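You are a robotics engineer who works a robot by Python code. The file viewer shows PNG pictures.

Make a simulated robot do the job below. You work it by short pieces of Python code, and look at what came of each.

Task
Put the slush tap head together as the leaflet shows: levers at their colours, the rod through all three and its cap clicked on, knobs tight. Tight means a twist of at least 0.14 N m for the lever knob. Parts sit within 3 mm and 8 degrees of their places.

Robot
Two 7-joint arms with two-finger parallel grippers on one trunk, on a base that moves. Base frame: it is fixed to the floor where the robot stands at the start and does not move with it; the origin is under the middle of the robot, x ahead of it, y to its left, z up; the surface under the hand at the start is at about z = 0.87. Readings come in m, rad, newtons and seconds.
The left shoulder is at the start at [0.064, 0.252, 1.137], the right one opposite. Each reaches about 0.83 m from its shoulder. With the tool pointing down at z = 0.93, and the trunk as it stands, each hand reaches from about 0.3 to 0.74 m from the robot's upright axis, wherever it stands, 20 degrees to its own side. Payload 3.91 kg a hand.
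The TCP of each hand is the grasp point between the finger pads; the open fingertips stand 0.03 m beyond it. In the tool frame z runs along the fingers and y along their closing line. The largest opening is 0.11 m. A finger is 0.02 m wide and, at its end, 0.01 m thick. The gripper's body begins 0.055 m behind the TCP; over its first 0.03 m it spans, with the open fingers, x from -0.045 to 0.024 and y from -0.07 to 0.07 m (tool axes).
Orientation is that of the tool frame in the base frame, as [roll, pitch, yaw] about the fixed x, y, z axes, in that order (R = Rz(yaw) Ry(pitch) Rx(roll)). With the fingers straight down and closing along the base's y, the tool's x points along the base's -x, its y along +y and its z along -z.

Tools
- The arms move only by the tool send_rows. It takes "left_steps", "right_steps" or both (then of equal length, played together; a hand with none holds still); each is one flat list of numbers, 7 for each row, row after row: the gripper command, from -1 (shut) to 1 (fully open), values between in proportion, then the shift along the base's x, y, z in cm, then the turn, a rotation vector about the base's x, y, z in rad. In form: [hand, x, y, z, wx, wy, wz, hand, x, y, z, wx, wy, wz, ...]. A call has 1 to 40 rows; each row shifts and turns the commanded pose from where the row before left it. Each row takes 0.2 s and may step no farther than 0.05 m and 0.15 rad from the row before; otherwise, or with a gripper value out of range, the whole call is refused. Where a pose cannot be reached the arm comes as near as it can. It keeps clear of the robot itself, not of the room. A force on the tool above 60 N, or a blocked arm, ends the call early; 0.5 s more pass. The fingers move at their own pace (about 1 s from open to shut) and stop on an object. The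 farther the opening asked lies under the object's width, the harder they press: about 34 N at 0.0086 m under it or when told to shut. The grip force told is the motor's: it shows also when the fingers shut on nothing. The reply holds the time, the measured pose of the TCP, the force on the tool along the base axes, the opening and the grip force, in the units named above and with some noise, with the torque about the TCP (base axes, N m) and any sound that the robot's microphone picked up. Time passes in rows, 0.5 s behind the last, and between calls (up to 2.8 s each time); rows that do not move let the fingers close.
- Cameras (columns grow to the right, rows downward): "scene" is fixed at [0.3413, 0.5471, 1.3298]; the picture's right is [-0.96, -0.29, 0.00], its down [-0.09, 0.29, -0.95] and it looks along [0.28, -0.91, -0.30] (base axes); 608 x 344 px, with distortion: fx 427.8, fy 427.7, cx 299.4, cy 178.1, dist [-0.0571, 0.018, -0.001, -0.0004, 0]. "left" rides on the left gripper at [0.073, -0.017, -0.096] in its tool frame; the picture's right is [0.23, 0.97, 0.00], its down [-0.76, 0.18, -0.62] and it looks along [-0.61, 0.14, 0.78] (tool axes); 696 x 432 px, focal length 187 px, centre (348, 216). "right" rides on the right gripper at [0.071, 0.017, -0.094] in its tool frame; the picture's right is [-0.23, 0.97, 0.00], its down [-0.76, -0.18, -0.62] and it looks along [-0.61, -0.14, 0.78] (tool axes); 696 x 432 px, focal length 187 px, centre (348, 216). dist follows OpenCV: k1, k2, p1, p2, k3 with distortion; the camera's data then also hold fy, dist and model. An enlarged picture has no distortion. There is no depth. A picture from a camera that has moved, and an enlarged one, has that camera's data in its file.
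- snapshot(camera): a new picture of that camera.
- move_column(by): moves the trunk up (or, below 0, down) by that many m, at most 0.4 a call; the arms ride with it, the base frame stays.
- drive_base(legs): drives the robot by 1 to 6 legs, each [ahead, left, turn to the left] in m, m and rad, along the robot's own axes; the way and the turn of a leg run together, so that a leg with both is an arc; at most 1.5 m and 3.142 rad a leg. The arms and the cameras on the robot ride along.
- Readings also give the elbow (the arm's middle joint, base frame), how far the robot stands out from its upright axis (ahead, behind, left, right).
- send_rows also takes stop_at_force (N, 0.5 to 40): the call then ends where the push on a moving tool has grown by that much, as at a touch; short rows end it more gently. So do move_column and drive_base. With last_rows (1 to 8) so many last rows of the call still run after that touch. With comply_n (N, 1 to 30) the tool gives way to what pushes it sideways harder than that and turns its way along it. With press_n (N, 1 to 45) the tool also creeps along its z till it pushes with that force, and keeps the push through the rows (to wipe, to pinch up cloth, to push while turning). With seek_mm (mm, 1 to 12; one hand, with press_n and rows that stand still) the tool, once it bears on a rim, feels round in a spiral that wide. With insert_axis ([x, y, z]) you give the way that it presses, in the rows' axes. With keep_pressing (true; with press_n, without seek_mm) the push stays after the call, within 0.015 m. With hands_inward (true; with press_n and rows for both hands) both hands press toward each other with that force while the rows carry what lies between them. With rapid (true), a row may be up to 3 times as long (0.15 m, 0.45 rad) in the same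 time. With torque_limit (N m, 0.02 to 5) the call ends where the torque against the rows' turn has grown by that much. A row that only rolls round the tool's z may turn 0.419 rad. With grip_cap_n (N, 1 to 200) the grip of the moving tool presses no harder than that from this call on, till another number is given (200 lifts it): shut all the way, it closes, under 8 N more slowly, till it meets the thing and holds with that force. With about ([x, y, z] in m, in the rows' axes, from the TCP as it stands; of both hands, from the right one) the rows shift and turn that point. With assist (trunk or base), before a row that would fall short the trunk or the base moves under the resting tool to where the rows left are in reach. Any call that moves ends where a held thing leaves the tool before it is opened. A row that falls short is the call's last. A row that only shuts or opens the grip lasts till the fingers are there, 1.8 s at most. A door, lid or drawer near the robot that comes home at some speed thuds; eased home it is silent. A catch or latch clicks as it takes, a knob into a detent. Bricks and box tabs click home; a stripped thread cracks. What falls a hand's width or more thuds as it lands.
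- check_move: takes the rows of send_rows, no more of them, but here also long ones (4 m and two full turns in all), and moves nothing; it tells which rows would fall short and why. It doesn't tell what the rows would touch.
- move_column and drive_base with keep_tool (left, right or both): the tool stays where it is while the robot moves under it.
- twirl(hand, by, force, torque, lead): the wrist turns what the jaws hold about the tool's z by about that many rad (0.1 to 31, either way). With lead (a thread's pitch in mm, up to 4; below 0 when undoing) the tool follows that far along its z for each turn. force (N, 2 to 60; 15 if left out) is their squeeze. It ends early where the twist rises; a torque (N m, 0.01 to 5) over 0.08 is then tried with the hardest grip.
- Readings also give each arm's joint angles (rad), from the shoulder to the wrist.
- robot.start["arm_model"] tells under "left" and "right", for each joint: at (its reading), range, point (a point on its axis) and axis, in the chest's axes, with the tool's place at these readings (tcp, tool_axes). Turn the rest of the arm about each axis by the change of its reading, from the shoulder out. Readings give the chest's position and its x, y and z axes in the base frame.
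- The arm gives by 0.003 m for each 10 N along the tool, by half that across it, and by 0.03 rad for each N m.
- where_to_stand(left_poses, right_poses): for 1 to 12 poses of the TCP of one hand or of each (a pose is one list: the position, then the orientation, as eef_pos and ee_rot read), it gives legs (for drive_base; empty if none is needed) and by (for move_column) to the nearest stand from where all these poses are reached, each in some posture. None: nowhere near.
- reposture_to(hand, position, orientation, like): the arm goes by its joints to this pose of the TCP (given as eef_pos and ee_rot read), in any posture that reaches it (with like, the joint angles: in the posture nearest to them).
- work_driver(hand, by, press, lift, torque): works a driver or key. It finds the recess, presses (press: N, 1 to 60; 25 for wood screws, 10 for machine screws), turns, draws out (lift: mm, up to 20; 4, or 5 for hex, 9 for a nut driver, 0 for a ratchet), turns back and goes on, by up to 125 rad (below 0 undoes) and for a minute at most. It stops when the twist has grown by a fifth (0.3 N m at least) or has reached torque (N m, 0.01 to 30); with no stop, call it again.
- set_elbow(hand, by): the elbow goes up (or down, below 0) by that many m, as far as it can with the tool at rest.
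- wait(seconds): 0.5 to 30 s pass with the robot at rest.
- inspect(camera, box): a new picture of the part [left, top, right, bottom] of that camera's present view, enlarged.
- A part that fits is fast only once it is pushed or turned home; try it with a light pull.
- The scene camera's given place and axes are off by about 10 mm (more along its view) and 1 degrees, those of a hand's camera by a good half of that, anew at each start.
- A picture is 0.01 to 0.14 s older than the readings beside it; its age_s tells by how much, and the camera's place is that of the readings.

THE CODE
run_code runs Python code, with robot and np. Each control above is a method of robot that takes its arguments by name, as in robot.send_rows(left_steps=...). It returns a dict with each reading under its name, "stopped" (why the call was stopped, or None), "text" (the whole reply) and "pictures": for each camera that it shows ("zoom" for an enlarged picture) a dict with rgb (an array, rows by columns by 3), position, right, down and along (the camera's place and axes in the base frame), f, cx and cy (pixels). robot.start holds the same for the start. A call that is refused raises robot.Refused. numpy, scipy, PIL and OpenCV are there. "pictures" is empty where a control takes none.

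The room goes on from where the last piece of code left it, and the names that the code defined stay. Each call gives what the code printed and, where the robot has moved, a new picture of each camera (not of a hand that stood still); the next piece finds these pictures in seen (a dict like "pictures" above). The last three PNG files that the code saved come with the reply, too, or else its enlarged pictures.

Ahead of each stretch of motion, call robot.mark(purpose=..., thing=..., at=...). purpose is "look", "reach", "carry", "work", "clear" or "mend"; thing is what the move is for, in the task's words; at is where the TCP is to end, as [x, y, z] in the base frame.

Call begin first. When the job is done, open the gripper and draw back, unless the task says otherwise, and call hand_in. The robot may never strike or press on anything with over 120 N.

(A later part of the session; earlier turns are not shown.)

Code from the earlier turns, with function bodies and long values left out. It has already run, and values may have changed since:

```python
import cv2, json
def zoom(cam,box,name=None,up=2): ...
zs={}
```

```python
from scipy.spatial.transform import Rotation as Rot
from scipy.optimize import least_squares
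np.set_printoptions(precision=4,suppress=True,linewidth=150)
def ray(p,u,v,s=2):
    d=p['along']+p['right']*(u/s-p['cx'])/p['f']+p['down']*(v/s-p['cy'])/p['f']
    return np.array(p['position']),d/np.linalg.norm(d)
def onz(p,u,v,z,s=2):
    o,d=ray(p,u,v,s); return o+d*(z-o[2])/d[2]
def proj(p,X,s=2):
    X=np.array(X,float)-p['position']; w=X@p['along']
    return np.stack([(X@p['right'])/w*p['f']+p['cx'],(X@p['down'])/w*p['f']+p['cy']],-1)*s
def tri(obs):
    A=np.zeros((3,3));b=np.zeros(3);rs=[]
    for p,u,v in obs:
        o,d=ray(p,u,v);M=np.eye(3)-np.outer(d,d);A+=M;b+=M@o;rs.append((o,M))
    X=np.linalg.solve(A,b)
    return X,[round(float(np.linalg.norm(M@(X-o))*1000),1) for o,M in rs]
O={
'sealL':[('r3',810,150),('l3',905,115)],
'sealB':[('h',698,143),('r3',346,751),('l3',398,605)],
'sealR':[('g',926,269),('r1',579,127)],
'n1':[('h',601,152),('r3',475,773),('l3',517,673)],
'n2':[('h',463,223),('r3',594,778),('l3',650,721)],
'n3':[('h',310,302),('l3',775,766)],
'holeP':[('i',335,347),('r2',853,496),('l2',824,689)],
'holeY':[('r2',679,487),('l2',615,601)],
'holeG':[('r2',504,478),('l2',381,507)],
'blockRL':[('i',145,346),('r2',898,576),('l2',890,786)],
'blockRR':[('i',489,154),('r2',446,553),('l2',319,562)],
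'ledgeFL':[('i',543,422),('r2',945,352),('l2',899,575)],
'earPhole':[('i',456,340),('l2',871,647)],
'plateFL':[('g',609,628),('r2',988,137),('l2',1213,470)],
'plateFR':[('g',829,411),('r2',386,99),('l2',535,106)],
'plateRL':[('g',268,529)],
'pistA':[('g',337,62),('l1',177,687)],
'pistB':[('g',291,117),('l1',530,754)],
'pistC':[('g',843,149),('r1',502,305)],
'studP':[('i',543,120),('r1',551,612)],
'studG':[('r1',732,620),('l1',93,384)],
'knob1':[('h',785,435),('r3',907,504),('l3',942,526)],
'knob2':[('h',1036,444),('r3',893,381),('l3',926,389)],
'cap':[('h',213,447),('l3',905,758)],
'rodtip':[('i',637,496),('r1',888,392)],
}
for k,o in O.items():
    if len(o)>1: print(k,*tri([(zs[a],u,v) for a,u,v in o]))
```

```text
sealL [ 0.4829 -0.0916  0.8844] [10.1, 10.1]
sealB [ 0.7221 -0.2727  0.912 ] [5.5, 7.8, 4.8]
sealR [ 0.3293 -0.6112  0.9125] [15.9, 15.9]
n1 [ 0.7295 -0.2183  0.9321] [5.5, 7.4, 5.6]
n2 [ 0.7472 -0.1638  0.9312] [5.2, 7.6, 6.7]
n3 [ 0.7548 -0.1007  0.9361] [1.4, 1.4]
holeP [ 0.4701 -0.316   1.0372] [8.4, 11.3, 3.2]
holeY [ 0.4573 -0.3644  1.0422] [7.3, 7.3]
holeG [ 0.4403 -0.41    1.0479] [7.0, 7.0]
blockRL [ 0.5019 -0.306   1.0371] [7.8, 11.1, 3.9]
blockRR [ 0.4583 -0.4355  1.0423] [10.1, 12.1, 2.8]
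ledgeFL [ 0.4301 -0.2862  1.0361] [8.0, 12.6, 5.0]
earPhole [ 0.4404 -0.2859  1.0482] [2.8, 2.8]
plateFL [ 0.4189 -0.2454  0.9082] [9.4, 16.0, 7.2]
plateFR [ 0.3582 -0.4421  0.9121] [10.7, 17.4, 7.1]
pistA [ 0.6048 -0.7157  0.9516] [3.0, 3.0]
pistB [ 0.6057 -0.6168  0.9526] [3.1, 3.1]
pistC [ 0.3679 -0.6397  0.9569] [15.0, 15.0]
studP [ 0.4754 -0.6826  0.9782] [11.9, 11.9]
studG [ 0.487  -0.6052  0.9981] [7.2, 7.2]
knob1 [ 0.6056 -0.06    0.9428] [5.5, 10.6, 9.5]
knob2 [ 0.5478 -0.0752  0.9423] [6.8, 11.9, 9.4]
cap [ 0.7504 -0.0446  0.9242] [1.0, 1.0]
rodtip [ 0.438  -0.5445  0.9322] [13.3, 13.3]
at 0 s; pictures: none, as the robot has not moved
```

```python
def RM(rpy): return Rot.from_euler('xyz',rpy).as_matrix()
# views: name -> dict(pic, cam, toolR, toolp)
V={}
def addview(name,pic,cam,rd=None):
    d=dict(pic=pic,cam=cam)
    if cam!='scene':
        d['R']=RM(rd[cam+'_ee_rot']); d['p']=np.array(rd[cam+'_eef_pos'])
    V[name]=d
for k in zs:
    addview(k,zs[k],'right' if k[0]=='r' else 'left' if k[0]=='l' else 'scene',robot.start)
CAL={'scene':np.zeros(6),'left':np.zeros(6),'right':np.zeros(6)}
def corr(pic,c,dp=None):
    # c: translation (cam axes) and rotation (cam axes)
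    A=np.stack([pic['right'],pic['down'],pic['along']],1)
    u,s,vt=np.linalg.svd(A);A=u@vt
    A2=A@Rot.from_rotvec(c[3:]).as_matrix()
    pos=np.array(pic['position'])+A@c[:3]
    if dp is not None:
        A2=Rot.from_rotvec(dp[3:]).as_matrix()@A2; pos=pos+dp[:3]
    q=dict(pic);q['position']=pos;q['right'],q['down'],q['along']=A2.T
    return q
def cv(name): return corr(V[name]['pic'],CAL[V[name]['cam']])
names=[k for k in O if len(O[k])>1]
X0=np.array([tri([(zs[a],u,v) for a,u,v in O[k]])[0] for k in names])
def res(x):
    C={'scene':x[0:6],'left':x[6:12],'right':x[12:18]};X=x[18:].reshape(-1,3)
    P={k:corr(V[k]['pic'],C[V[k]['cam']]) for k in V}
    r=[]
    for i,k in enumerate(names):
        for a,u,v in O[k]: r+=list((proj(P[a],X[i])-[u,v])/2.0)
    r+=list(x[0:3]/0.008)+list(x[3:6]/0.012)+list(x[6:9]/0.004)+list(x[9:12]/0.007)+list(x[12:15]/0.004)+list(x[15:18]/0.007)
    return np.array(r)
s=least_squares(res,np.r_[np.zeros(18),X0.ravel()],loss='soft_l1',x_scale=0.001)
print(s.x[:18].reshape(3,6)); r=res(s.x)
CAL={'scene':s.x[0:6],'left':s.x[6:12],'right':s.x[12:18]}
PT={k:s.x[18:].reshape(-1,3)[i] for i,k in enumerate(names)}
for k in names: print(k,PT[k],[np.round(proj(cv(a),PT[k])-[u,v],1).tolist() for a,u,v in O[k]])
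```

```text
[[-0.0019 -0.0016 -0.001   0.0008 -0.0112 -0.0082]
 [-0.0029  0.0021  0.0091 -0.0045 -0.0022 -0.0037]
 [ 0.0001 -0.0044 -0.0219  0.005   0.0021  0.0018]]
sealL [ 0.47   -0.0913  0.9105] [[-0.1, -0.5], [-0.1, 0.5]]
sealB [ 0.728  -0.2682  0.9113] [[0.1, 0.1], [-0.0, -0.0], [-0.0, 0.2]]
sealR [ 0.329  -0.6199  0.9098] [[-0.2, -0.1], [-0.0, -0.2]]
n1 [ 0.7342 -0.2127  0.9325] [[-0.4, -0.9], [-0.5, -0.4], [0.7, -0.6]]
n2 [ 0.7507 -0.1574  0.9324] [[-0.3, -0.8], [-0.5, -0.5], [0.7, -0.5]]
n3 [ 0.7675 -0.1026  0.932 ] [[-0.3, -0.3], [0.1, -0.7]]
holeP [ 0.4744 -0.3117  1.037 ] [[-0.5, -0.6], [-0.5, -1.6], [0.4, 0.1]]
holeY [ 0.4593 -0.3625  1.0375] [[-0.0, -0.3], [-0.1, 0.3]]
holeG [ 0.4446 -0.4132  1.0382] [[0.2, 2.4], [0.4, -1.9]]
blockRL [ 0.5065 -0.3012  1.037 ] [[-0.1, -0.1], [-0.3, -5.2], [-0.4, 3.1]]
blockRR [ 0.4655 -0.4391  1.0376] [[-2.3, -2.5], [-0.6, -2.4], [0.9, -2.3]]
ledgeFL [ 0.4332 -0.2804  1.0378] [[1.7, 1.4], [0.6, 1.2], [-1.2, 3.0]]
earPhole [ 0.4496 -0.2845  1.0498] [[-0.6, -0.4], [0.3, -1.5]]
plateFL [ 0.4203 -0.2401  0.9118] [[-1.9, -0.4], [0.2, -1.4], [-0.4, -0.4]]
plateFR [ 0.361  -0.4418  0.9116] [[0.7, 0.2], [0.1, 1.1], [0.1, -0.4]]
pistA [ 0.621  -0.7233  0.9484] [[1.8, 2.1], [-0.3, 1.6]]
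pistB [ 0.6205 -0.6218  0.9503] [[0.9, 1.0], [-0.2, 0.9]]
pistC [ 0.37   -0.6556  0.9506] [[-0.2, -0.1], [-0.0, -0.2]]
studP [ 0.4851 -0.7091  0.9667] [[0.7, 0.5], [0.2, 1.7]]
studG [ 0.5028 -0.6373  0.9706] [[0.1, 1.1], [0.2, -0.7]]
knob1 [ 0.606  -0.0534  0.9473] [[2.1, 2.0], [0.3, 2.3], [-0.5, 2.5]]
knob2 [ 0.5477 -0.0689  0.9472] [[0.6, 0.9], [0.9, 1.5], [-1.0, -0.1]]
cap [ 0.7627 -0.0462  0.9198] [[-0.1, -0.2], [0.1, -0.4]]
rodtip [ 0.4415 -0.5533  0.9261] [[-0.4, -0.2], [-0.1, -0.9]]
at 0 s; pictures: none, as the robot has not moved
```

```python
rd0=robot.start
zs['rf']=zoom('right',[245,165,470,290],'a.png')
zs['lf']=zoom('left',[190,140,490,280],'b.png')
for k,c in [('rf','right'),('lf','left')]:
    addview(k,zs[k],c,rd0)
    for sy in (-1,1):
        for sx in (-1,1):
            X=V[k]['p']+V[k]['R']@np.array([sx*0.01,sy*0.055,0.03])
            print(k,sx,sy,proj(zs[k],X),proj(cv(k),X))
```

```text
rf -1 -1 [254.1499 334.4583] [298.144 372.814]
rf 1 -1 [184.6482 208.185 ] [241.2592 265.7888]
rf -1 1 [1104.7048  169.3015] [1036.9097  232.0206]
rf 1 1 [1107.9979   11.7317] [1033.997   102.6416]
lf -1 -1 [392.9101 328.8009] [391.4647 300.9373]
lf 1 -1 [391.4967 215.3596] [389.7883 176.6048]
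lf -1 1 [1013.5632  447.8079] [1049.975   431.9467]
lf 1 1 [1063.6315  356.3594] [1107.0087  333.3391]
at 0 s; pictures: a.png, b.png
```

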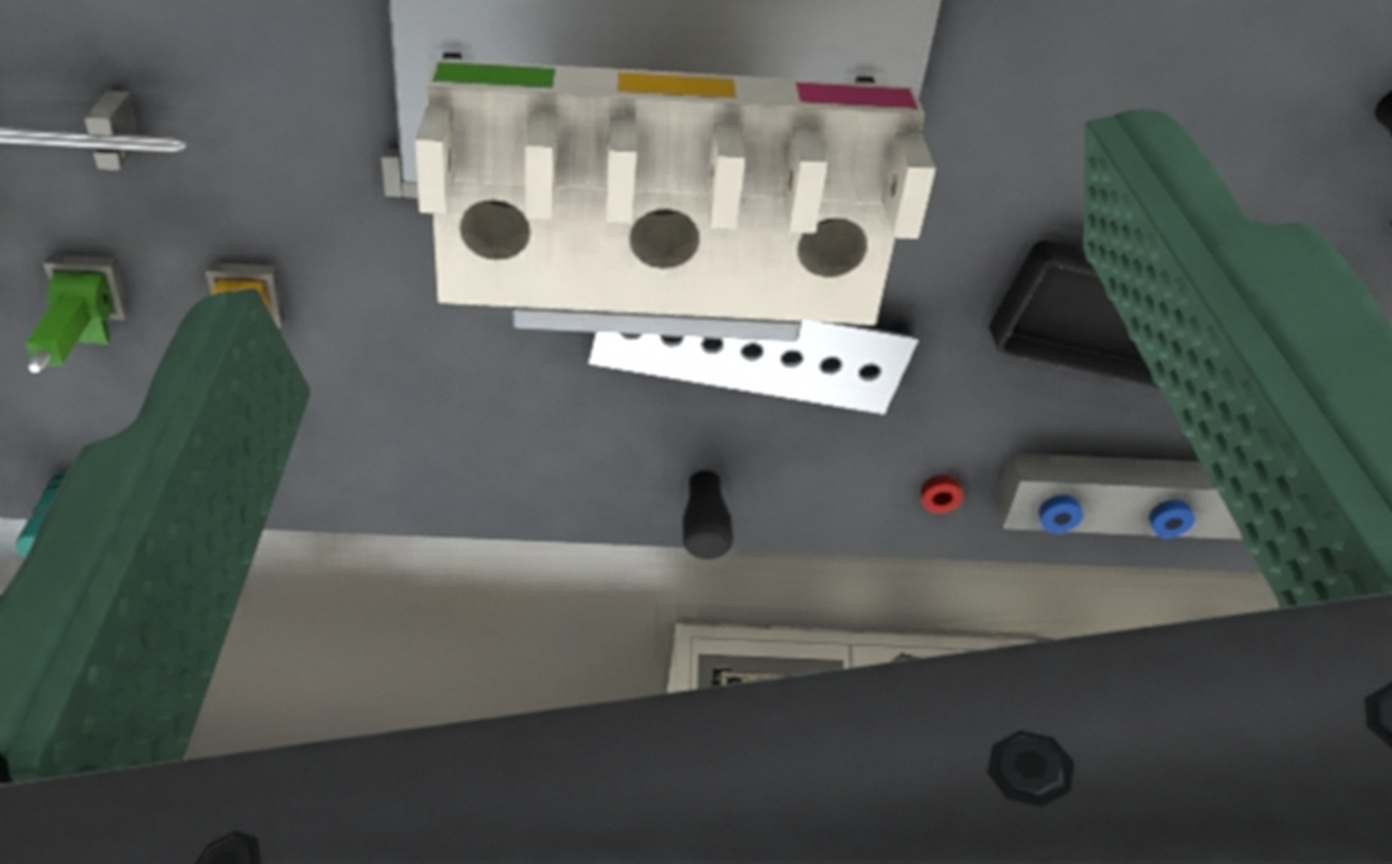

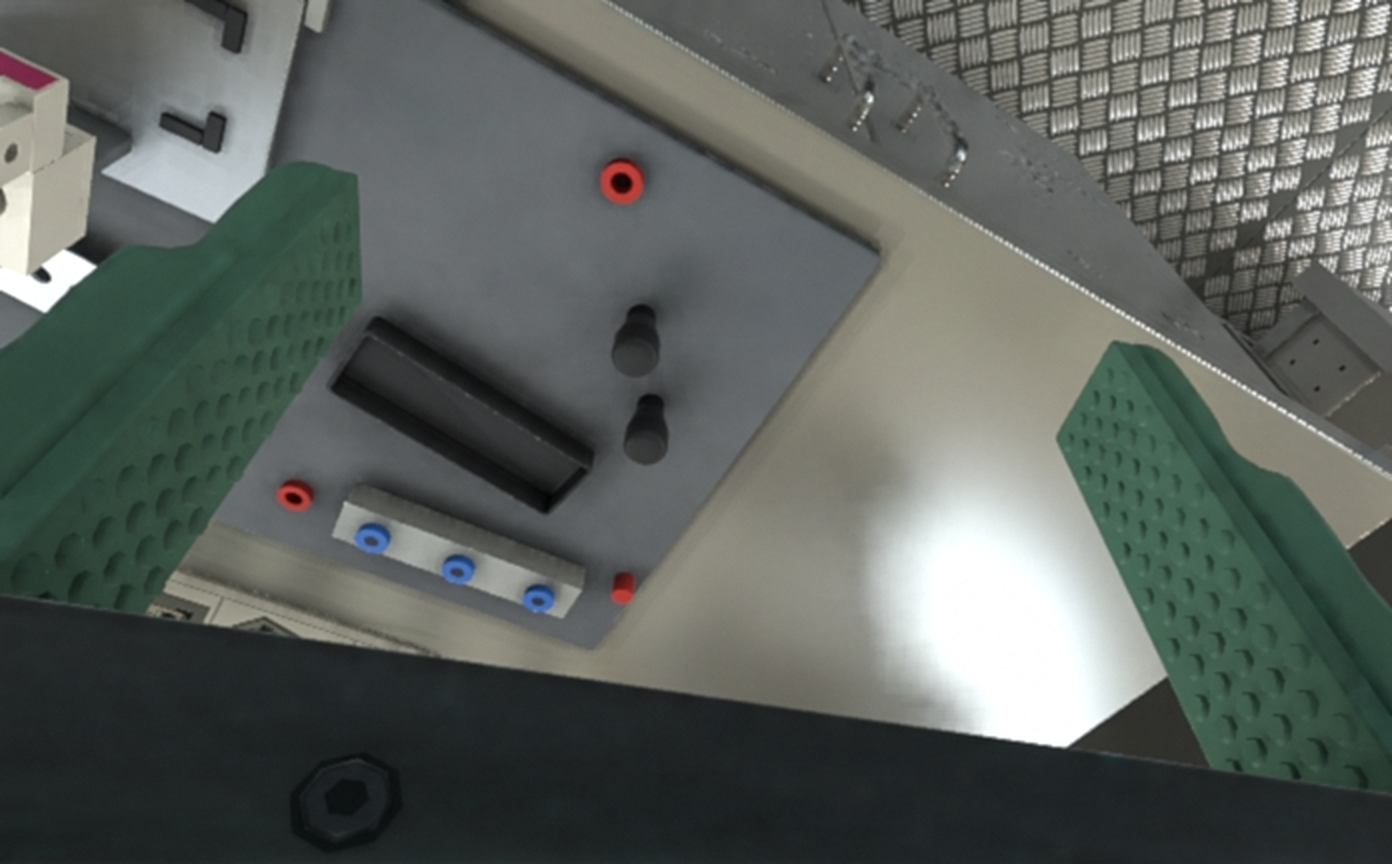

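```python
FO=[('rf',-1,-1,310,392,0.11),('rf',1,-1,256,291,0.11),('rf',-1,1,1085,250,0.11),('rf',1,1,1086,124,0.11),
    ('lf',-1,-1,361,302,0.1097),('lf',1,-1,357,176,0.1097),('lf',-1,1,1058,436,0.1097),('lf',1,1,1116,341,0.1097)]
def BA(verbose=True,sp=0.0004,sr=0.001):
    global CAL,PT,FP,DP
    names=[k for k in O if len(O[k])>1]
    X0=np.array([tri([(cv(a),u,v) for a,u,v in O[k]])[0] for k in names])
    used=sorted({a for k in names for a,u,v in O[k]}|{f[0] for f in FO})
    keys=sorted({(V[a]['cam'],)+tuple(np.round(V[a]['pic']['position'],4)) for a in used if V[a]['cam']!='scene'})
    ki={a:(keys.index((V[a]['cam'],)+tuple(np.round(V[a]['pic']['position'],4))) if V[a]['cam']!='scene' else None) for a in used}
    n0=21;n1=n0+6*len(keys)
    byv={a:[(i,u,v) for i,k in enumerate(names) for b,u,v in O[k] if b==a] for a in used}
    def res(x):
        C={'scene':x[0:6],'left':x[6:12],'right':x[12:18]};fp=x[18:21];D=x[n0:n1].reshape(-1,6);X=x[n1:].reshape(-1,3)
        r=[]
        for a in used:
            if not byv[a]: continue
            P=corr(V[a]['pic'],C[V[a]['cam']],None if ki[a] is None else D[ki[a]])
            b=np.array(byv[a]);r.append(((proj(P,X[b[:,0].astype(int)])-b[:,1:])/2.0).ravel())
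        for a,sx,sy,u,v,w in FO:
            P=corr(V[a]['pic'],C[V[a]['cam']])
            r.append((proj(P,V[a]['p']+V[a]['R']@np.array([sx*(0.01+fp[0])+fp[1],sy*w/2,0.03+fp[2]]))-[u,v])/2.0)
        r+=[x[0:3]/0.015,x[3:6]/0.02,x[6:9]/0.012,x[9:12]/0.012,x[12:15]/0.012,x[15:18]/0.012,fp/np.array([0.001,0.0005,0.002]),(D/np.array([sp]*3+[sr]*3)).ravel()]
        return np.concatenate(r)
    x0=np.r_[CAL['scene'],CAL['left'],CAL['right'],np.zeros(3),np.zeros(6*len(keys)),X0.ravel()]
    s=least_squares(res,x0,loss='soft_l1',x_scale=0.001,max_nfev=60)
    CAL={'scene':s.x[0:6],'left':s.x[6:12],'right':s.x[12:18]};FP=s.x[18:21]
    D=s.x[n0:n1].reshape(-1,6);DP={a:(None if ki[a] is None else D[ki[a]]) for a in used}
    PT={k:s.x[n1:].reshape(-1,3)[i] for i,k in enumerate(names)}
    print(s.x[:18].reshape(3,6),FP,'cost',s.cost)
    if verbose:
        print(D)
        for k in names: print(k,PT[k],[(a,np.round(proj(corr(V[a]['pic'],CAL[V[a]['cam']],DP[a]),PT[k])-[u,v],0).tolist()) for a,u,v in O[k]])
        for a,sx,sy,u,v,w in FO: print(a,proj(cv(a),V[a]['p']+V[a]['R']@np.array([sx*(0.01+FP[0])+FP[1],sy*w/2,0.03+FP[2]]))-[u,v])
BA()
```

```text
[[-0.0103  0.0087 -0.0147 -0.0012 -0.0114 -0.008 ]
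 [-0.0015  0.0006  0.0165 -0.0036 -0.0019 -0.0019]
 [-0.0038 -0.0081 -0.0153  0.0029  0.0016  0.0017]] [-0.0006 -0.     -0.0002] cost 19.727213125577443
[[-0.0001 -0.     -0.0001 -0.0001  0.0001  0.    ]
 [ 0.0001  0.      0.0001  0.0002 -0.0001 -0.0002]]
sealL [ 0.477  -0.0894  0.8915] [('r3', [-0.0, -0.0]), ('l3', [-0.0, 0.0])]
sealB [ 0.7417 -0.2712  0.8926] [('h', [0.0, -0.0]), ('r3', [-0.0, -1.0]), ('l3', [0.0, 1.0])]
sealR [ 0.3319 -0.6326  0.8904] [('g', [-0.0, -0.0]), ('r1', [-0.0, -0.0])]
n1 [ 0.7479 -0.2142  0.9145] [('h', [-0.0, -1.0]), ('r3', [-1.0, -1.0]), ('l3', [1.0, -0.0])]
n2 [ 0.765  -0.1575  0.9145] [('h', [-0.0, -1.0]), ('r3', [-1.0, -1.0]), ('l3', [1.0, -0.0])]
n3 [ 0.7823 -0.1014  0.914 ] [('h', [-0.0, -0.0]), ('l3', [0.0, -0.0])]
holeP [ 0.4812 -0.3157  1.0218] [('i', [-0.0, -1.0]), ('r2', [-0.0, -1.0]), ('l2', [0.0, -0.0])]
holeY [ 0.4656 -0.3679  1.0221] [('r2', [0.0, 0.0]), ('l2', [0.0, -0.0])]
holeG [ 0.4507 -0.42    1.0228] [('r2', [0.0, 3.0]), ('l2', [0.0, -2.0])]
blockRL [ 0.5141 -0.305   1.0218] [('i', [-0.0, -0.0]), ('r2', [-0.0, -5.0]), ('l2', [-0.0, 3.0])]
blockRR [ 0.472  -0.4467  1.0221] [('i', [-2.0, -3.0]), ('r2', [-1.0, -2.0]), ('l2', [1.0, -2.0])]
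ledgeFL [ 0.4389 -0.2836  1.0226] [('i', [2.0, 2.0]), ('r2', [1.0, 2.0]), ('l2', [-1.0, 2.0])]
earPhole [ 0.4558 -0.2877  1.035 ] [('i', [-1.0, -1.0]), ('l2', [0.0, -2.0])]
plateFL [ 0.4257 -0.2423  0.8933] [('g', [-2.0, -0.0]), ('r2', [0.0, -1.0]), ('l2', [-1.0, -1.0])]
plateFR [ 0.3647 -0.4493  0.8927] [('g', [1.0, 0.0]), ('r2', [0.0, 1.0]), ('l2', [0.0, -0.0])]
pistA [ 0.632  -0.7399  0.9292] [('g', [2.0, 2.0]), ('l1', [-0.0, 2.0])]
pistB [ 0.6315 -0.6351  0.9317] [('g', [1.0, 1.0]), ('l1', [-0.0, 1.0])]
pistC [ 0.374  -0.6696  0.9321] [('g', [-0.0, -0.0]), ('r1', [-0.0, -0.0])]
studP [ 0.4925 -0.7251  0.9484] [('i', [0.0, 0.0]), ('r1', [0.0, 1.0])]
studG [ 0.5104 -0.6507  0.9527] [('r1', [0.0, 0.0]), ('l1', [0.0, -0.0])]
knob1 [ 0.6163 -0.0508  0.93  ] [('h', [2.0, 2.0]), ('r3', [0.0, 3.0]), ('l3', [-1.0, 2.0])]
knob2 [ 0.5565 -0.0666  0.9299] [('h', [0.0, 1.0]), ('r3', [1.0, 2.0]), ('l3', [-1.0, -1.0])]
cap [ 0.7774 -0.0435  0.9016] [('h', [-0.0, -0.0]), ('l3', [0.0, -0.0])]
rodtip [ 0.4475 -0.5642  0.9073] [('i', [-0.0, -0.0]), ('r1', [-0.0, -1.0])]
rf [0.4963 1.8164]
rf [-0.2564 -0.0099]
rf [-0.1604 -1.1553]
rf [-0.1595 -0.5998]
lf [ 0.4613 -1.171 ]
lf [-0.3328  0.76  ]
lf [0.4479 1.7213]
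lf [-0.5194 -0.5168]
at 0 s; pictures: none, as the robot has not moved
```

```python
def Z(name,cam,box,fn=None,rd=None):
    zs[name]=zoom(cam,box,fn); addview(name,zs[name],cam,rd or RD); return zs[name]
RD=robot.start
Z('s1','scene',[255,195,356,252],'a.png')
Z('s2','scene',[212,232,313,289],'b.png')
Z('s3','scene',[318,208,424,268],'c.png')
th=np.arctan2(-(PT['plateFL']-PT['plateFR'])[0],(PT['plateFL']-PT['plateFR'])[1]);print(np.degrees(th))
ORG=np.array([*PT['holeY'][:2],0])
def setframe(t,o):
    global TH,ORG,MR
    TH=t;ORG=np.array([o[0],o[1],0.]);MR=Rot.from_euler('z',t).as_matrix()
setframe(th,ORG)
def M(X): return (np.array(X,float)-ORG)@MR
def W(m): return np.array(m,float)@MR.T+ORG
for k in PT: print(k,M(PT[k]))
print('robot',M([0,0,0]))
```

```text
-16.413401976398923
sealL [-0.0677  0.2703  0.8915]
sealB [0.2375 0.1708 0.8926]
sealR [-0.0535 -0.2917  0.8904]
n1 [0.2274 0.2272 0.9145]
n2 [0.2277 0.2864 0.9145]
n3 [0.2285 0.3452 0.914 ]
holeP [0.0001 0.0545 1.0218]
holeY [0.     0.     1.0221]
holeG [ 0.0004 -0.0542  1.0228]
blockRL [0.0287 0.0741 1.0218]
blockRR [ 0.0284 -0.0738  1.0221]
ledgeFL [-0.0495  0.0733  1.0226]
earPhole [-0.0321  0.0742  1.035 ]
plateFL [-0.0738  0.1092  0.8933]
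plateFR [-0.0738 -0.1066  0.8927]
pistA [ 0.2648 -0.3098  0.9292]
pistB [ 0.2346 -0.2094  0.9317]
pistC [-0.0026 -0.3153  0.9321]
studP [ 0.1267 -0.335   0.9484]
studG [ 0.1229 -0.2586  0.9527]
knob1 [0.0549 0.3468 0.93  ]
knob2 [0.0021 0.3147 0.9299]
cap [0.2074 0.3993 0.9016]
rodtip [ 0.0381 -0.1934  0.9073]
robot [-0.5506  0.2213  0.    ]
at 0 s; pictures: a.png, b.png, c.png
```

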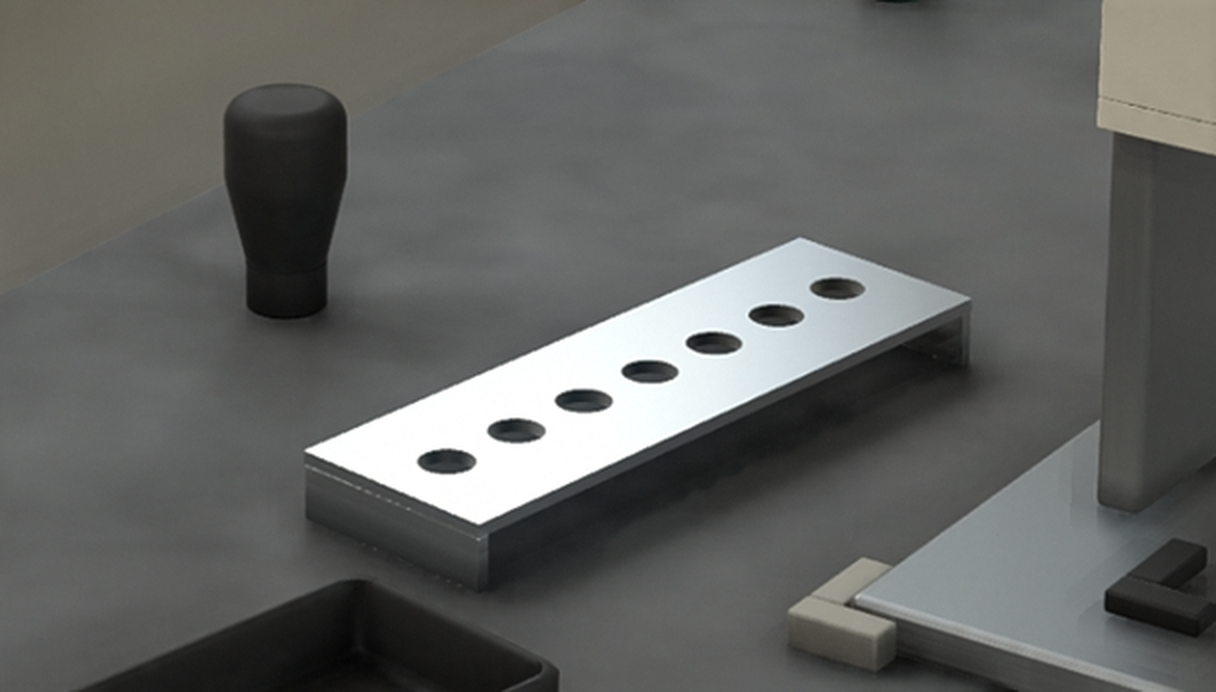

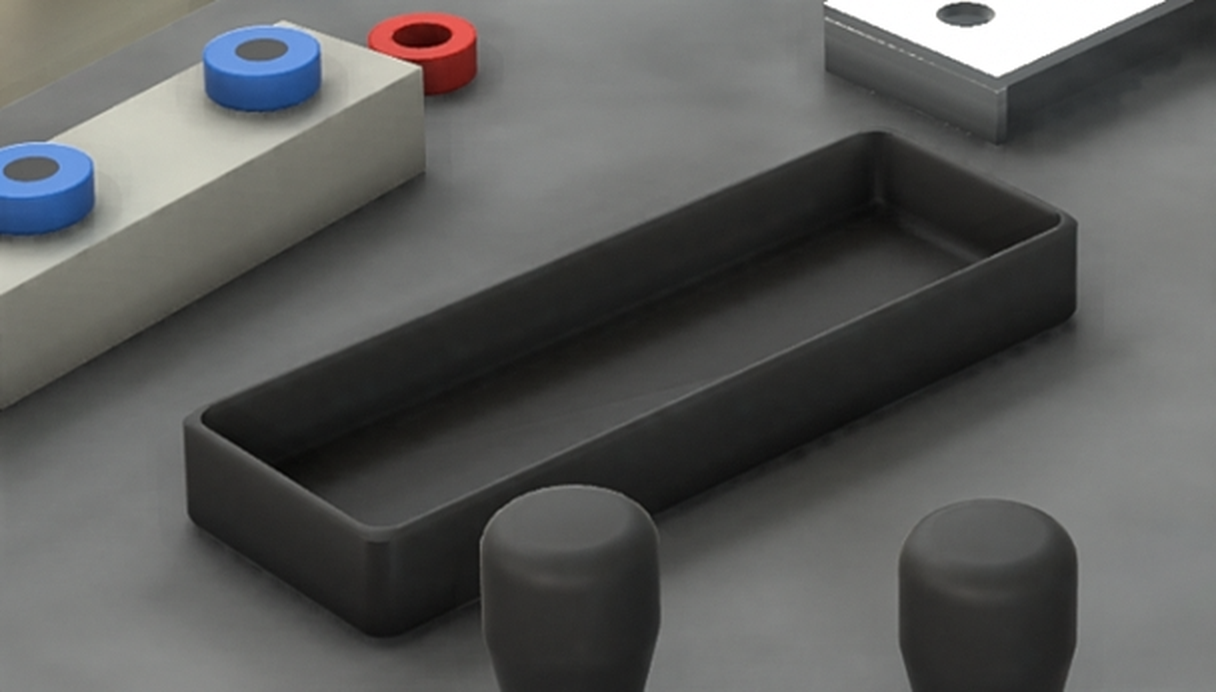

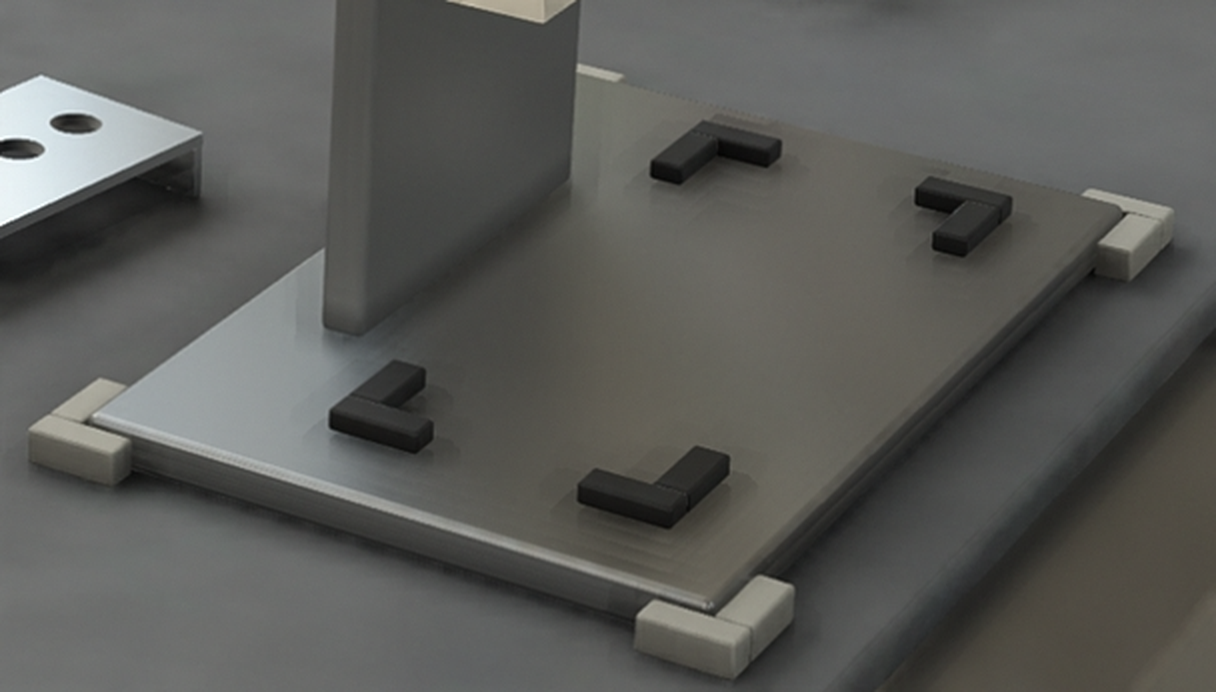

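```python
def mz(v,u,w,z): return M(onz(cv(v),u,w,z))
def mplane(v,u,w,ax,val):
    o,d=ray(cv(v),u,w);o=M(o);d=d@MR;return o+d*(val-o[ax])/d[ax]
def mt(*obs):
    X,e=tri([(cv(a),u,v) for a,u,v in obs]);return M(X),e
print('grate RL top',mt(('s1',304,452),('r2',909,669)),'FL',mt(('s1',480,524),('r2',942,592)),'RR',mt(('s1',801,237),('r2',601,617)))
zg=mt(('s1',304,452),('r2',909,669))[0][2]
for p in [(304,452),(480,524),(801,237),(971,298)]: print(mz('s1',*p,zg))
g=mz('s1',480,524,zg); print('leg bottom',mplane('s1',481,592,1,g[1]),'plate thick',mplane('s1',481,535,1,g[1]))
print('tray',mt(('s2',187,418),('l3',790,633)),mt(('s2',378,540),('l3',863,558)),mt(('s2',874,130),('l3',447,436)),mt(('s2',1077,218),('l3',513,345)))
print('mat corners',mt(('r3',1240,88),('l3',1308,237)), mz('l3',860,841,0.884), mz('r1',577,770,0.884),mz('g',1097,232,0.884))
for p in [(375,397),(660,487),(718,137),(972,197)]: print('L inner top',mz('s3',*p,0.897))
print('L',mt(('s3',972,197),('r2',466,180)),mt(('s3',660,487),('r2',901,205)))
print('rod head',mz('r1',424,368,0.9073),mz('r1',478,369,0.9073),mz('r1',450,348,0.9073),mz('r1',450,387,0.9073),'rod dia',mz('r1',700,374,0.9073),mz('r1',700,392,0.9073))
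print('knob3',mt(('s1',285,98),('r2',724,797)),mz('s1',287,302,0.884))
print('ear',[mplane('i',u,v,1,0.0742) for u,v in [(398,276),(521,293),(517,412),(393,388),(436,340),(476,340),(456,320),(456,361)]])
print('block',[mplane('i',u,v,1,0.0742) for u,v in [(145,346),(136,546),(368,601),(378,398),(537,523),(378,487)]])
print('eartops',[mz('r2',u,v,1.049) for u,v in [(424,386),(450,386),(537,393),(564,393),(622,398),(650,398),(732,403),(762,403),(817,408),(848,408),(927,414),(958,414)]])
print('bore',[mz('r2',u,v,1.022) for u,v in [(643,487),(716,487),(679,457),(679,518)]])
print('nozzle',[mz('s2',u,v,0.9145) for u,v in [(203,50),(321,50)]],'seal',[mz('s2',u,v,0.8925) for u,v in [(368,35),(478,35)]])
print('holder',mt(('h',290,383),('l3',843,750)),mplane('h',294,452,1,0.367))
```

```text
grate RL top (array([0.1732, 0.1265, 0.8997]), [0.7, 0.7]) FL (array([0.1266, 0.133 , 0.8992]), [0.4, 0.4]) RR (array([ 0.1504, -0.0235,  0.8989]), [0.3, 0.3])
[0.1721 0.1272 0.8997]
[0.1255 0.1341 0.8997]
[ 0.149  -0.0215  0.8997]
[ 0.1024 -0.0134  0.8997]
leg bottom [0.1252 0.1341 0.8855] plate thick [0.1253 0.1341 0.8974]
tray (array([0.1574, 0.3222, 0.9042]), [0.3, 0.3]) (array([0.1056, 0.3331, 0.9035]), [0.7, 0.7]) (array([0.1288, 0.1699, 0.9023]), [0.1, 0.1]) (array([0.0752, 0.1817, 0.9046]), [0.4, 0.4])
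mat corners (array([-0.0956,  0.4154,  0.8851]), [0.0, 0.0]) [0.295  0.4124 0.884 ] [ 0.2896 -0.4114  0.884 ] [-0.101  -0.4053  0.884 ]
L inner top [0.0123 0.0766 0.897 ]
L inner top [-0.05    0.0799  0.897 ]
L inner top [ 0.0097 -0.0823  0.897 ]
L inner top [-0.0491 -0.0832  0.897 ]
L (array([-0.05  , -0.0788,  0.8991]), [0.5, 0.5]) (array([-0.0497,  0.081 ,  0.8978]), [0.8, 0.8])
rod head [ 0.038  -0.374   0.9073] [ 0.0373 -0.353   0.9073] [ 0.0287 -0.3603  0.9073] [ 0.0459 -0.3672  0.9073] rod dia [ 0.0346 -0.2663  0.9073] [ 0.0426 -0.2685  0.9073]
knob3 (array([0.2388, 0.0415, 0.9304]), [1.9, 1.9]) [0.2409 0.0408 0.884 ]
ear [array([-0.0206,  0.0742,  1.0446]), array([-0.0438,  0.0742,  1.0458]), array([-0.0445,  0.0742,  1.0241]), array([-0.0208,  0.0742,  1.0237]), array([-0.0285,  0.0742,  1.0342]), array([-0.036 ,  0.0742,  1.0357]), array([-0.032 ,  0.0742,  1.0386]), array([-0.0325,  0.0742,  1.0311])]
block [array([0.0286, 0.0742, 1.0218]), array([0.0288, 0.0742, 0.9827]), array([-0.0183,  0.0742,  0.9825]), array([-0.018 ,  0.0742,  1.0213]), array([-0.0496,  0.0742,  1.0044]), array([-0.019 ,  0.0742,  1.0046])]
eartops [array([-0.0451, -0.0724,  1.049 ]), array([-0.0455, -0.0654,  1.049 ]), array([-0.0447, -0.0421,  1.049 ]), array([-0.0451, -0.0349,  1.049 ]), array([-0.0445, -0.0192,  1.049 ]), array([-0.0449, -0.0117,  1.049 ]), array([-0.0446,  0.0106,  1.049 ]), array([-0.0451,  0.0187,  1.049 ]), array([-0.0444,  0.0338,  1.049 ]), array([-0.0449,  0.0422,  1.049 ]), array([-0.0443,  0.064 ,  1.049 ]), array([-0.0448,  0.0724,  1.049 ])]
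bore [array([ 0.0005, -0.0113,  1.022 ]), array([-0.0008,  0.0114,  1.022 ]), array([-0.0109, -0.0009,  1.022 ]), array([0.0114, 0.0007, 1.022 ])]
nozzle [array([0.2358, 0.2337, 0.9145]), array([0.2179, 0.2213, 0.9145])] seal [array([0.2467, 0.1767, 0.8925]), array([0.229 , 0.1644, 0.8925])]
holder (array([0.2104, 0.3701, 0.9066]), [0.8, 0.8]) [0.2142 0.367  0.8819]
at 0 s; pictures: none, as the robot has not moved
```

```python
RDOWN=RM([np.pi,0,np.pi])
def ori(yaw=0,tilt=(0,0,0)):
    # tool down, yaw (deg) in mat frame, then tilt rotvec (deg, mat axes)
    return MR@Rot.from_rotvec(np.radians(tilt)).as_matrix()@Rot.from_euler('z',np.radians(yaw)).as_matrix()@RDOWN
def pose(m,R): return [float(x) for x in W(m)]+[float(x) for x in Rot.from_matrix(R).as_euler('xyz')]
L=[pose(m,ori()) for m in [(0.228,0.227,0.937),(0.228,0.345,0.937),(0.2375,0.171,0.916),(-0.068,0.27,0.916),(0.207,0.399,0.918),(0.002,0.315,0.94),(0,-0.0545,1.08),(0,0.0545,1.08)]]
Rr=[pose(m,ori()) for m in [(-0.0535,-0.29,0.916),(0.265,-0.31,0.945),(0.235,-0.21,0.945),(0.125,-0.335,0.95),(0.038,-0.365,0.93),(0,0.0545,1.08),(-0.06,0.0545,1.08)]]
r=robot.where_to_stand(left_poses=L,right_poses=Rr);print(r)
print('counter edge',mz('lf',620,0,0.872),mz('lf',1390,472,0.872),mz('s3',1216,330,0.872))
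```

```text
{'stopped': None, 'text': 'legs: None\nby: None', 'legs': None, 'by': None, 'pictures': {}}
counter edge [-0.1394  0.2339  0.872 ] [-0.1343  0.815   0.872 ] [-0.0991 -0.101   0.872 ]
at 0 s; pictures: scene
```

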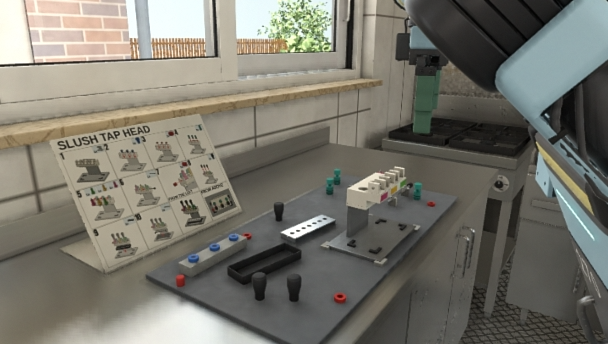

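```python
def wts(L=None,Rr=None):
    kw={}
    if L: kw['left_poses']=L
    if Rr: kw['right_poses']=Rr
    r=robot.where_to_stand(**kw)
    out=r['text'].replace('\n','; ')
    if r['legs'] is not None:
        x,y,h=RD['robot x, y, heading']
        for a,l,t in r['legs']:
            if abs(t)<1e-6: dx,dy=a,l
            else: dx,dy=(a*np.sin(t)-l*(1-np.cos(t)))/t,(a*(1-np.cos(t))+l*np.sin(t))/t
            x+=dx*np.cos(h)-dy*np.sin(h);y+=dx*np.sin(h)+dy*np.cos(h);h+=t
        out+=f' -> mat {M([x,y,0])[:2]} head {np.degrees(h-TH):.1f}'
    return out
for i,p in enumerate(L): print('L',i,wts([p]))
for i,p in enumerate(Rr): print('R',i,wts(None,[p]))
print(wts(L)); print(wts(None,Rr))
print(wts([L[0],L[1],L[6],L[7]]))
```

```text
L 0 legs: [[0.15, -0.15, 0.0], [0.0, 0.0, -0.524]]; by: 0.0 -> mat [-0.3635  0.1182] head -13.6
L 1 legs: [[0.225, -0.075, 0.0], [0.0, 0.0, -0.262]]; by: 0.0 -> mat [-0.3128  0.2113] head 1.5
L 2 legs: [[0.15, -0.15, 0.0], [0.0, 0.0, -0.524]]; by: 0.0 -> mat [-0.3635  0.1182] head -13.6
L 3 legs: [[0.0, -0.075, 0.0]]; by: 0.0 -> mat [-0.5286  0.1476] head 16.5
L 4 legs: [[0.15, -0.15, 0.0], [0.0, 0.0, -0.262]]; by: 0.0 -> mat [-0.3635  0.1182] head 1.5
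L 5 legs: [[0.075, -0.075, 0.0]]; by: 0.0 -> mat [-0.4567  0.1688] head 16.5
L 6 legs: [[0.075, -0.3, 0.0]]; by: 0.0 -> mat [-0.3929 -0.047 ] head 16.5
L 7 legs: [[0.075, -0.225, 0.0]]; by: 0.0 -> mat [-0.4141  0.025 ] head 16.5
R 0 legs: []; by: 0.0 -> mat [-0.5498  0.2195] head 16.5
R 1 legs: [[0.15, -0.15, 0.0], [0.0, 0.0, 0.262]]; by: 0.0 -> mat [-0.3635  0.1182] head 31.5
R 2 legs: [[0.15, -0.15, 0.0]]; by: 0.0 -> mat [-0.3635  0.1182] head 16.5
R 3 legs: [[0.15, -0.075, 0.0]]; by: 0.0 -> mat [-0.3847  0.1901] head 16.5
R 4 legs: [[0.075, -0.075, 0.0]]; by: 0.0 -> mat [-0.4567  0.1688] head 16.5
R 5 legs: []; by: 0.0 -> mat [-0.5498  0.2195] head 16.5
R 6 legs: []; by: 0.0 -> mat [-0.5498  0.2195] head 16.5
legs: [[0.075, -0.075, 0.0], [0.0, 0.0, -1.047]]; by: 0.1 -> mat [-0.4567  0.1688] head -43.5
legs: [[0.15, -0.15, 0.0]]; by: -0.1 -> mat [-0.3635  0.1182] head 16.5
legs: [[0.15, -0.15, 0.0], [0.0, 0.0, -0.524]]; by: 0.0 -> mat [-0.3635  0.1182] head -13.6
at 0 s; pictures: scene
```

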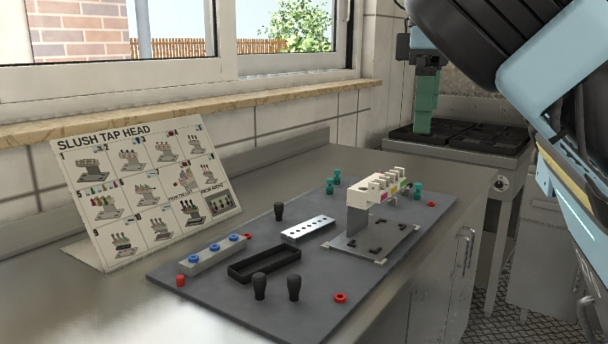

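```python
Z('lb','left',[230,0,530,186],'a.png')
Z('rb','right',[230,0,530,186],'b.png')
Z('sb','scene',[400,170,608,344],'c.png')
```

```text
at 0 s; pictures: a.png, b.png, c.png
```

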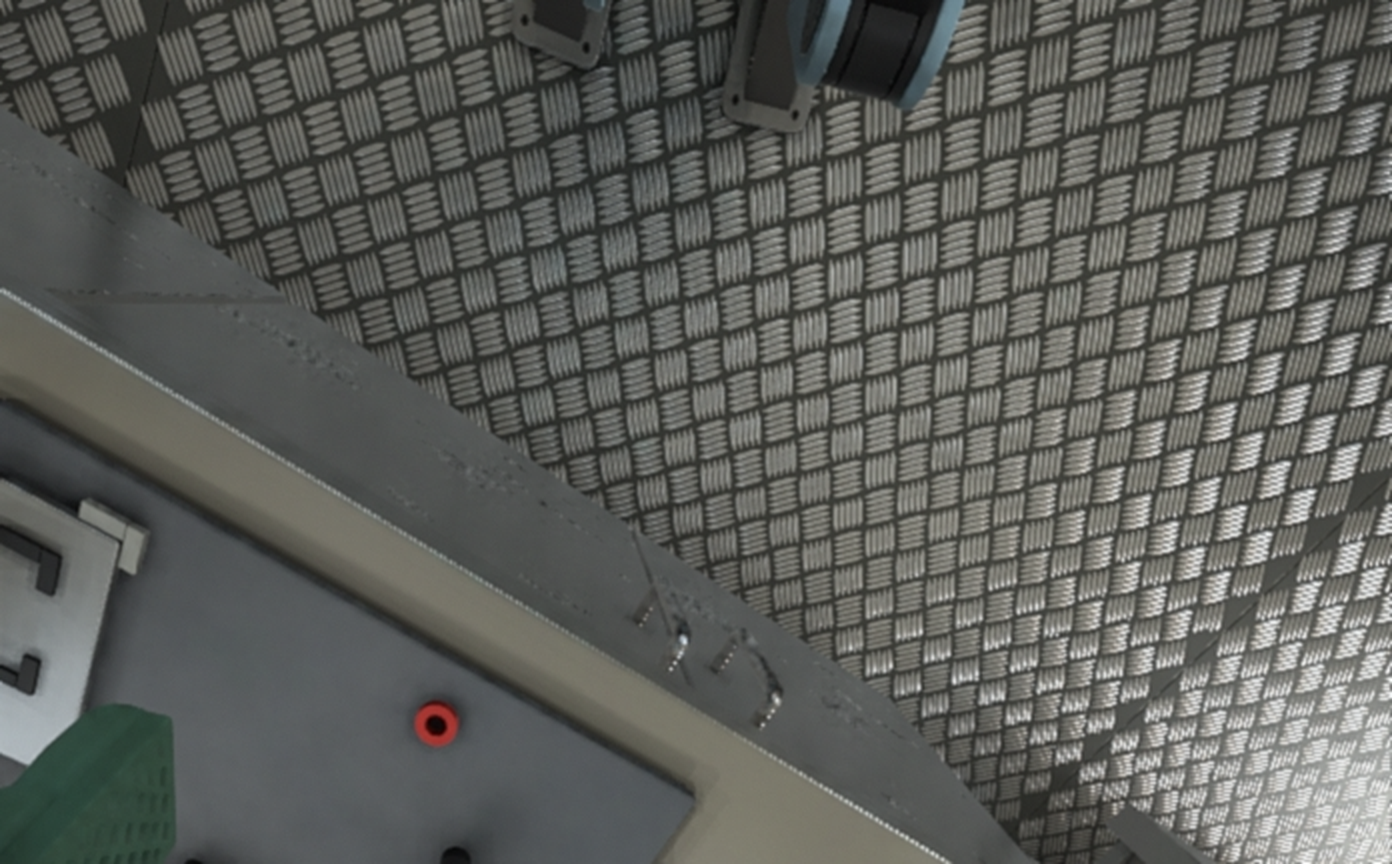

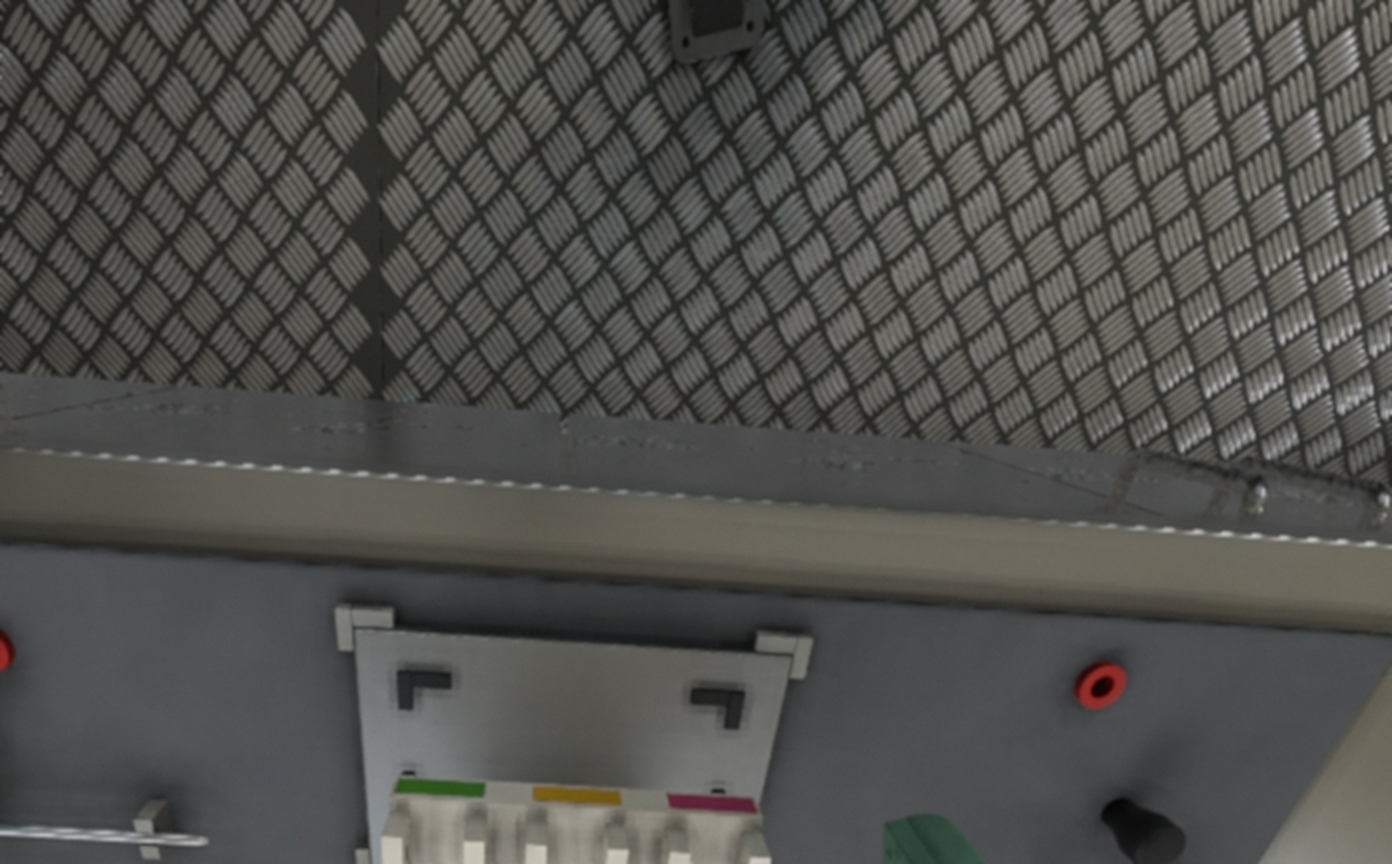

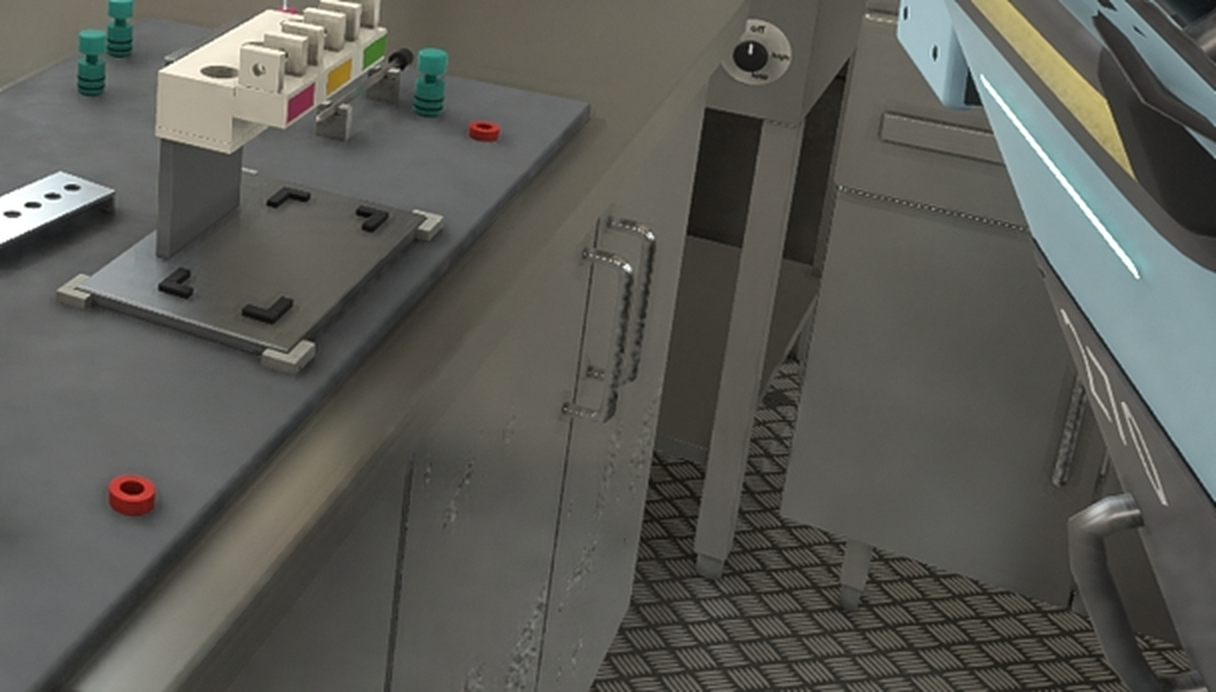

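```python
print('fork R',tri([(cv('lb'),525,20),(cv('rb'),686,41)]),tri([(cv('lb'),585,47),(cv('rb'),756,26)]))
for z in (0.02,0.05,0.1): print(z,onz(cv('lb'),765,128,z),onz(cv('lb'),560,58,z),onz(cv('lb'),860,97,z))
print('cab bottom',[mz('lb',600,500,z) for z in (0.0,0.1,0.15)],[mz('rb',700,423,z) for z in (0.0,0.1,0.15)])
print('handle',mt(('lb',683,640),('rb',1257,493)),mt(('lb',776,697),('rb',1383,505)))
```

```text
fork R (array([ 0.0918, -0.1446,  0.0561]), [1.0, 1.0]) (array([ 0.1018, -0.0821,  0.0902]), [0.7, 0.7])
0.02 [0.105  0.1197 0.02  ] [ 0.1047 -0.106   0.02  ] [0.0607 0.2083 0.02  ]
0.05 [0.1094 0.1153 0.05  ] [ 0.1091 -0.1052  0.05  ] [0.0661 0.2019 0.05  ]
0.1 [0.1168 0.1081 0.1   ] [ 0.1165 -0.1039  0.1   ] [0.0752 0.1913 0.1   ]
cab bottom [array([-0.0975,  0.3977,  0.    ]), array([-0.1085,  0.3857,  0.1   ]), array([-0.114 ,  0.3797,  0.15  ])] [array([-0.1016,  0.1841,  0.    ]), array([-0.1089,  0.1688,  0.1   ]), array([-0.1126,  0.1612,  0.15  ])]
handle (array([-0.1427,  0.3904,  0.7689]), [0.2, 0.2]) (array([-0.1428,  0.4614,  0.7743]), [1.1, 1.1])
at 0 s; pictures: none, as the robot has not moved
```

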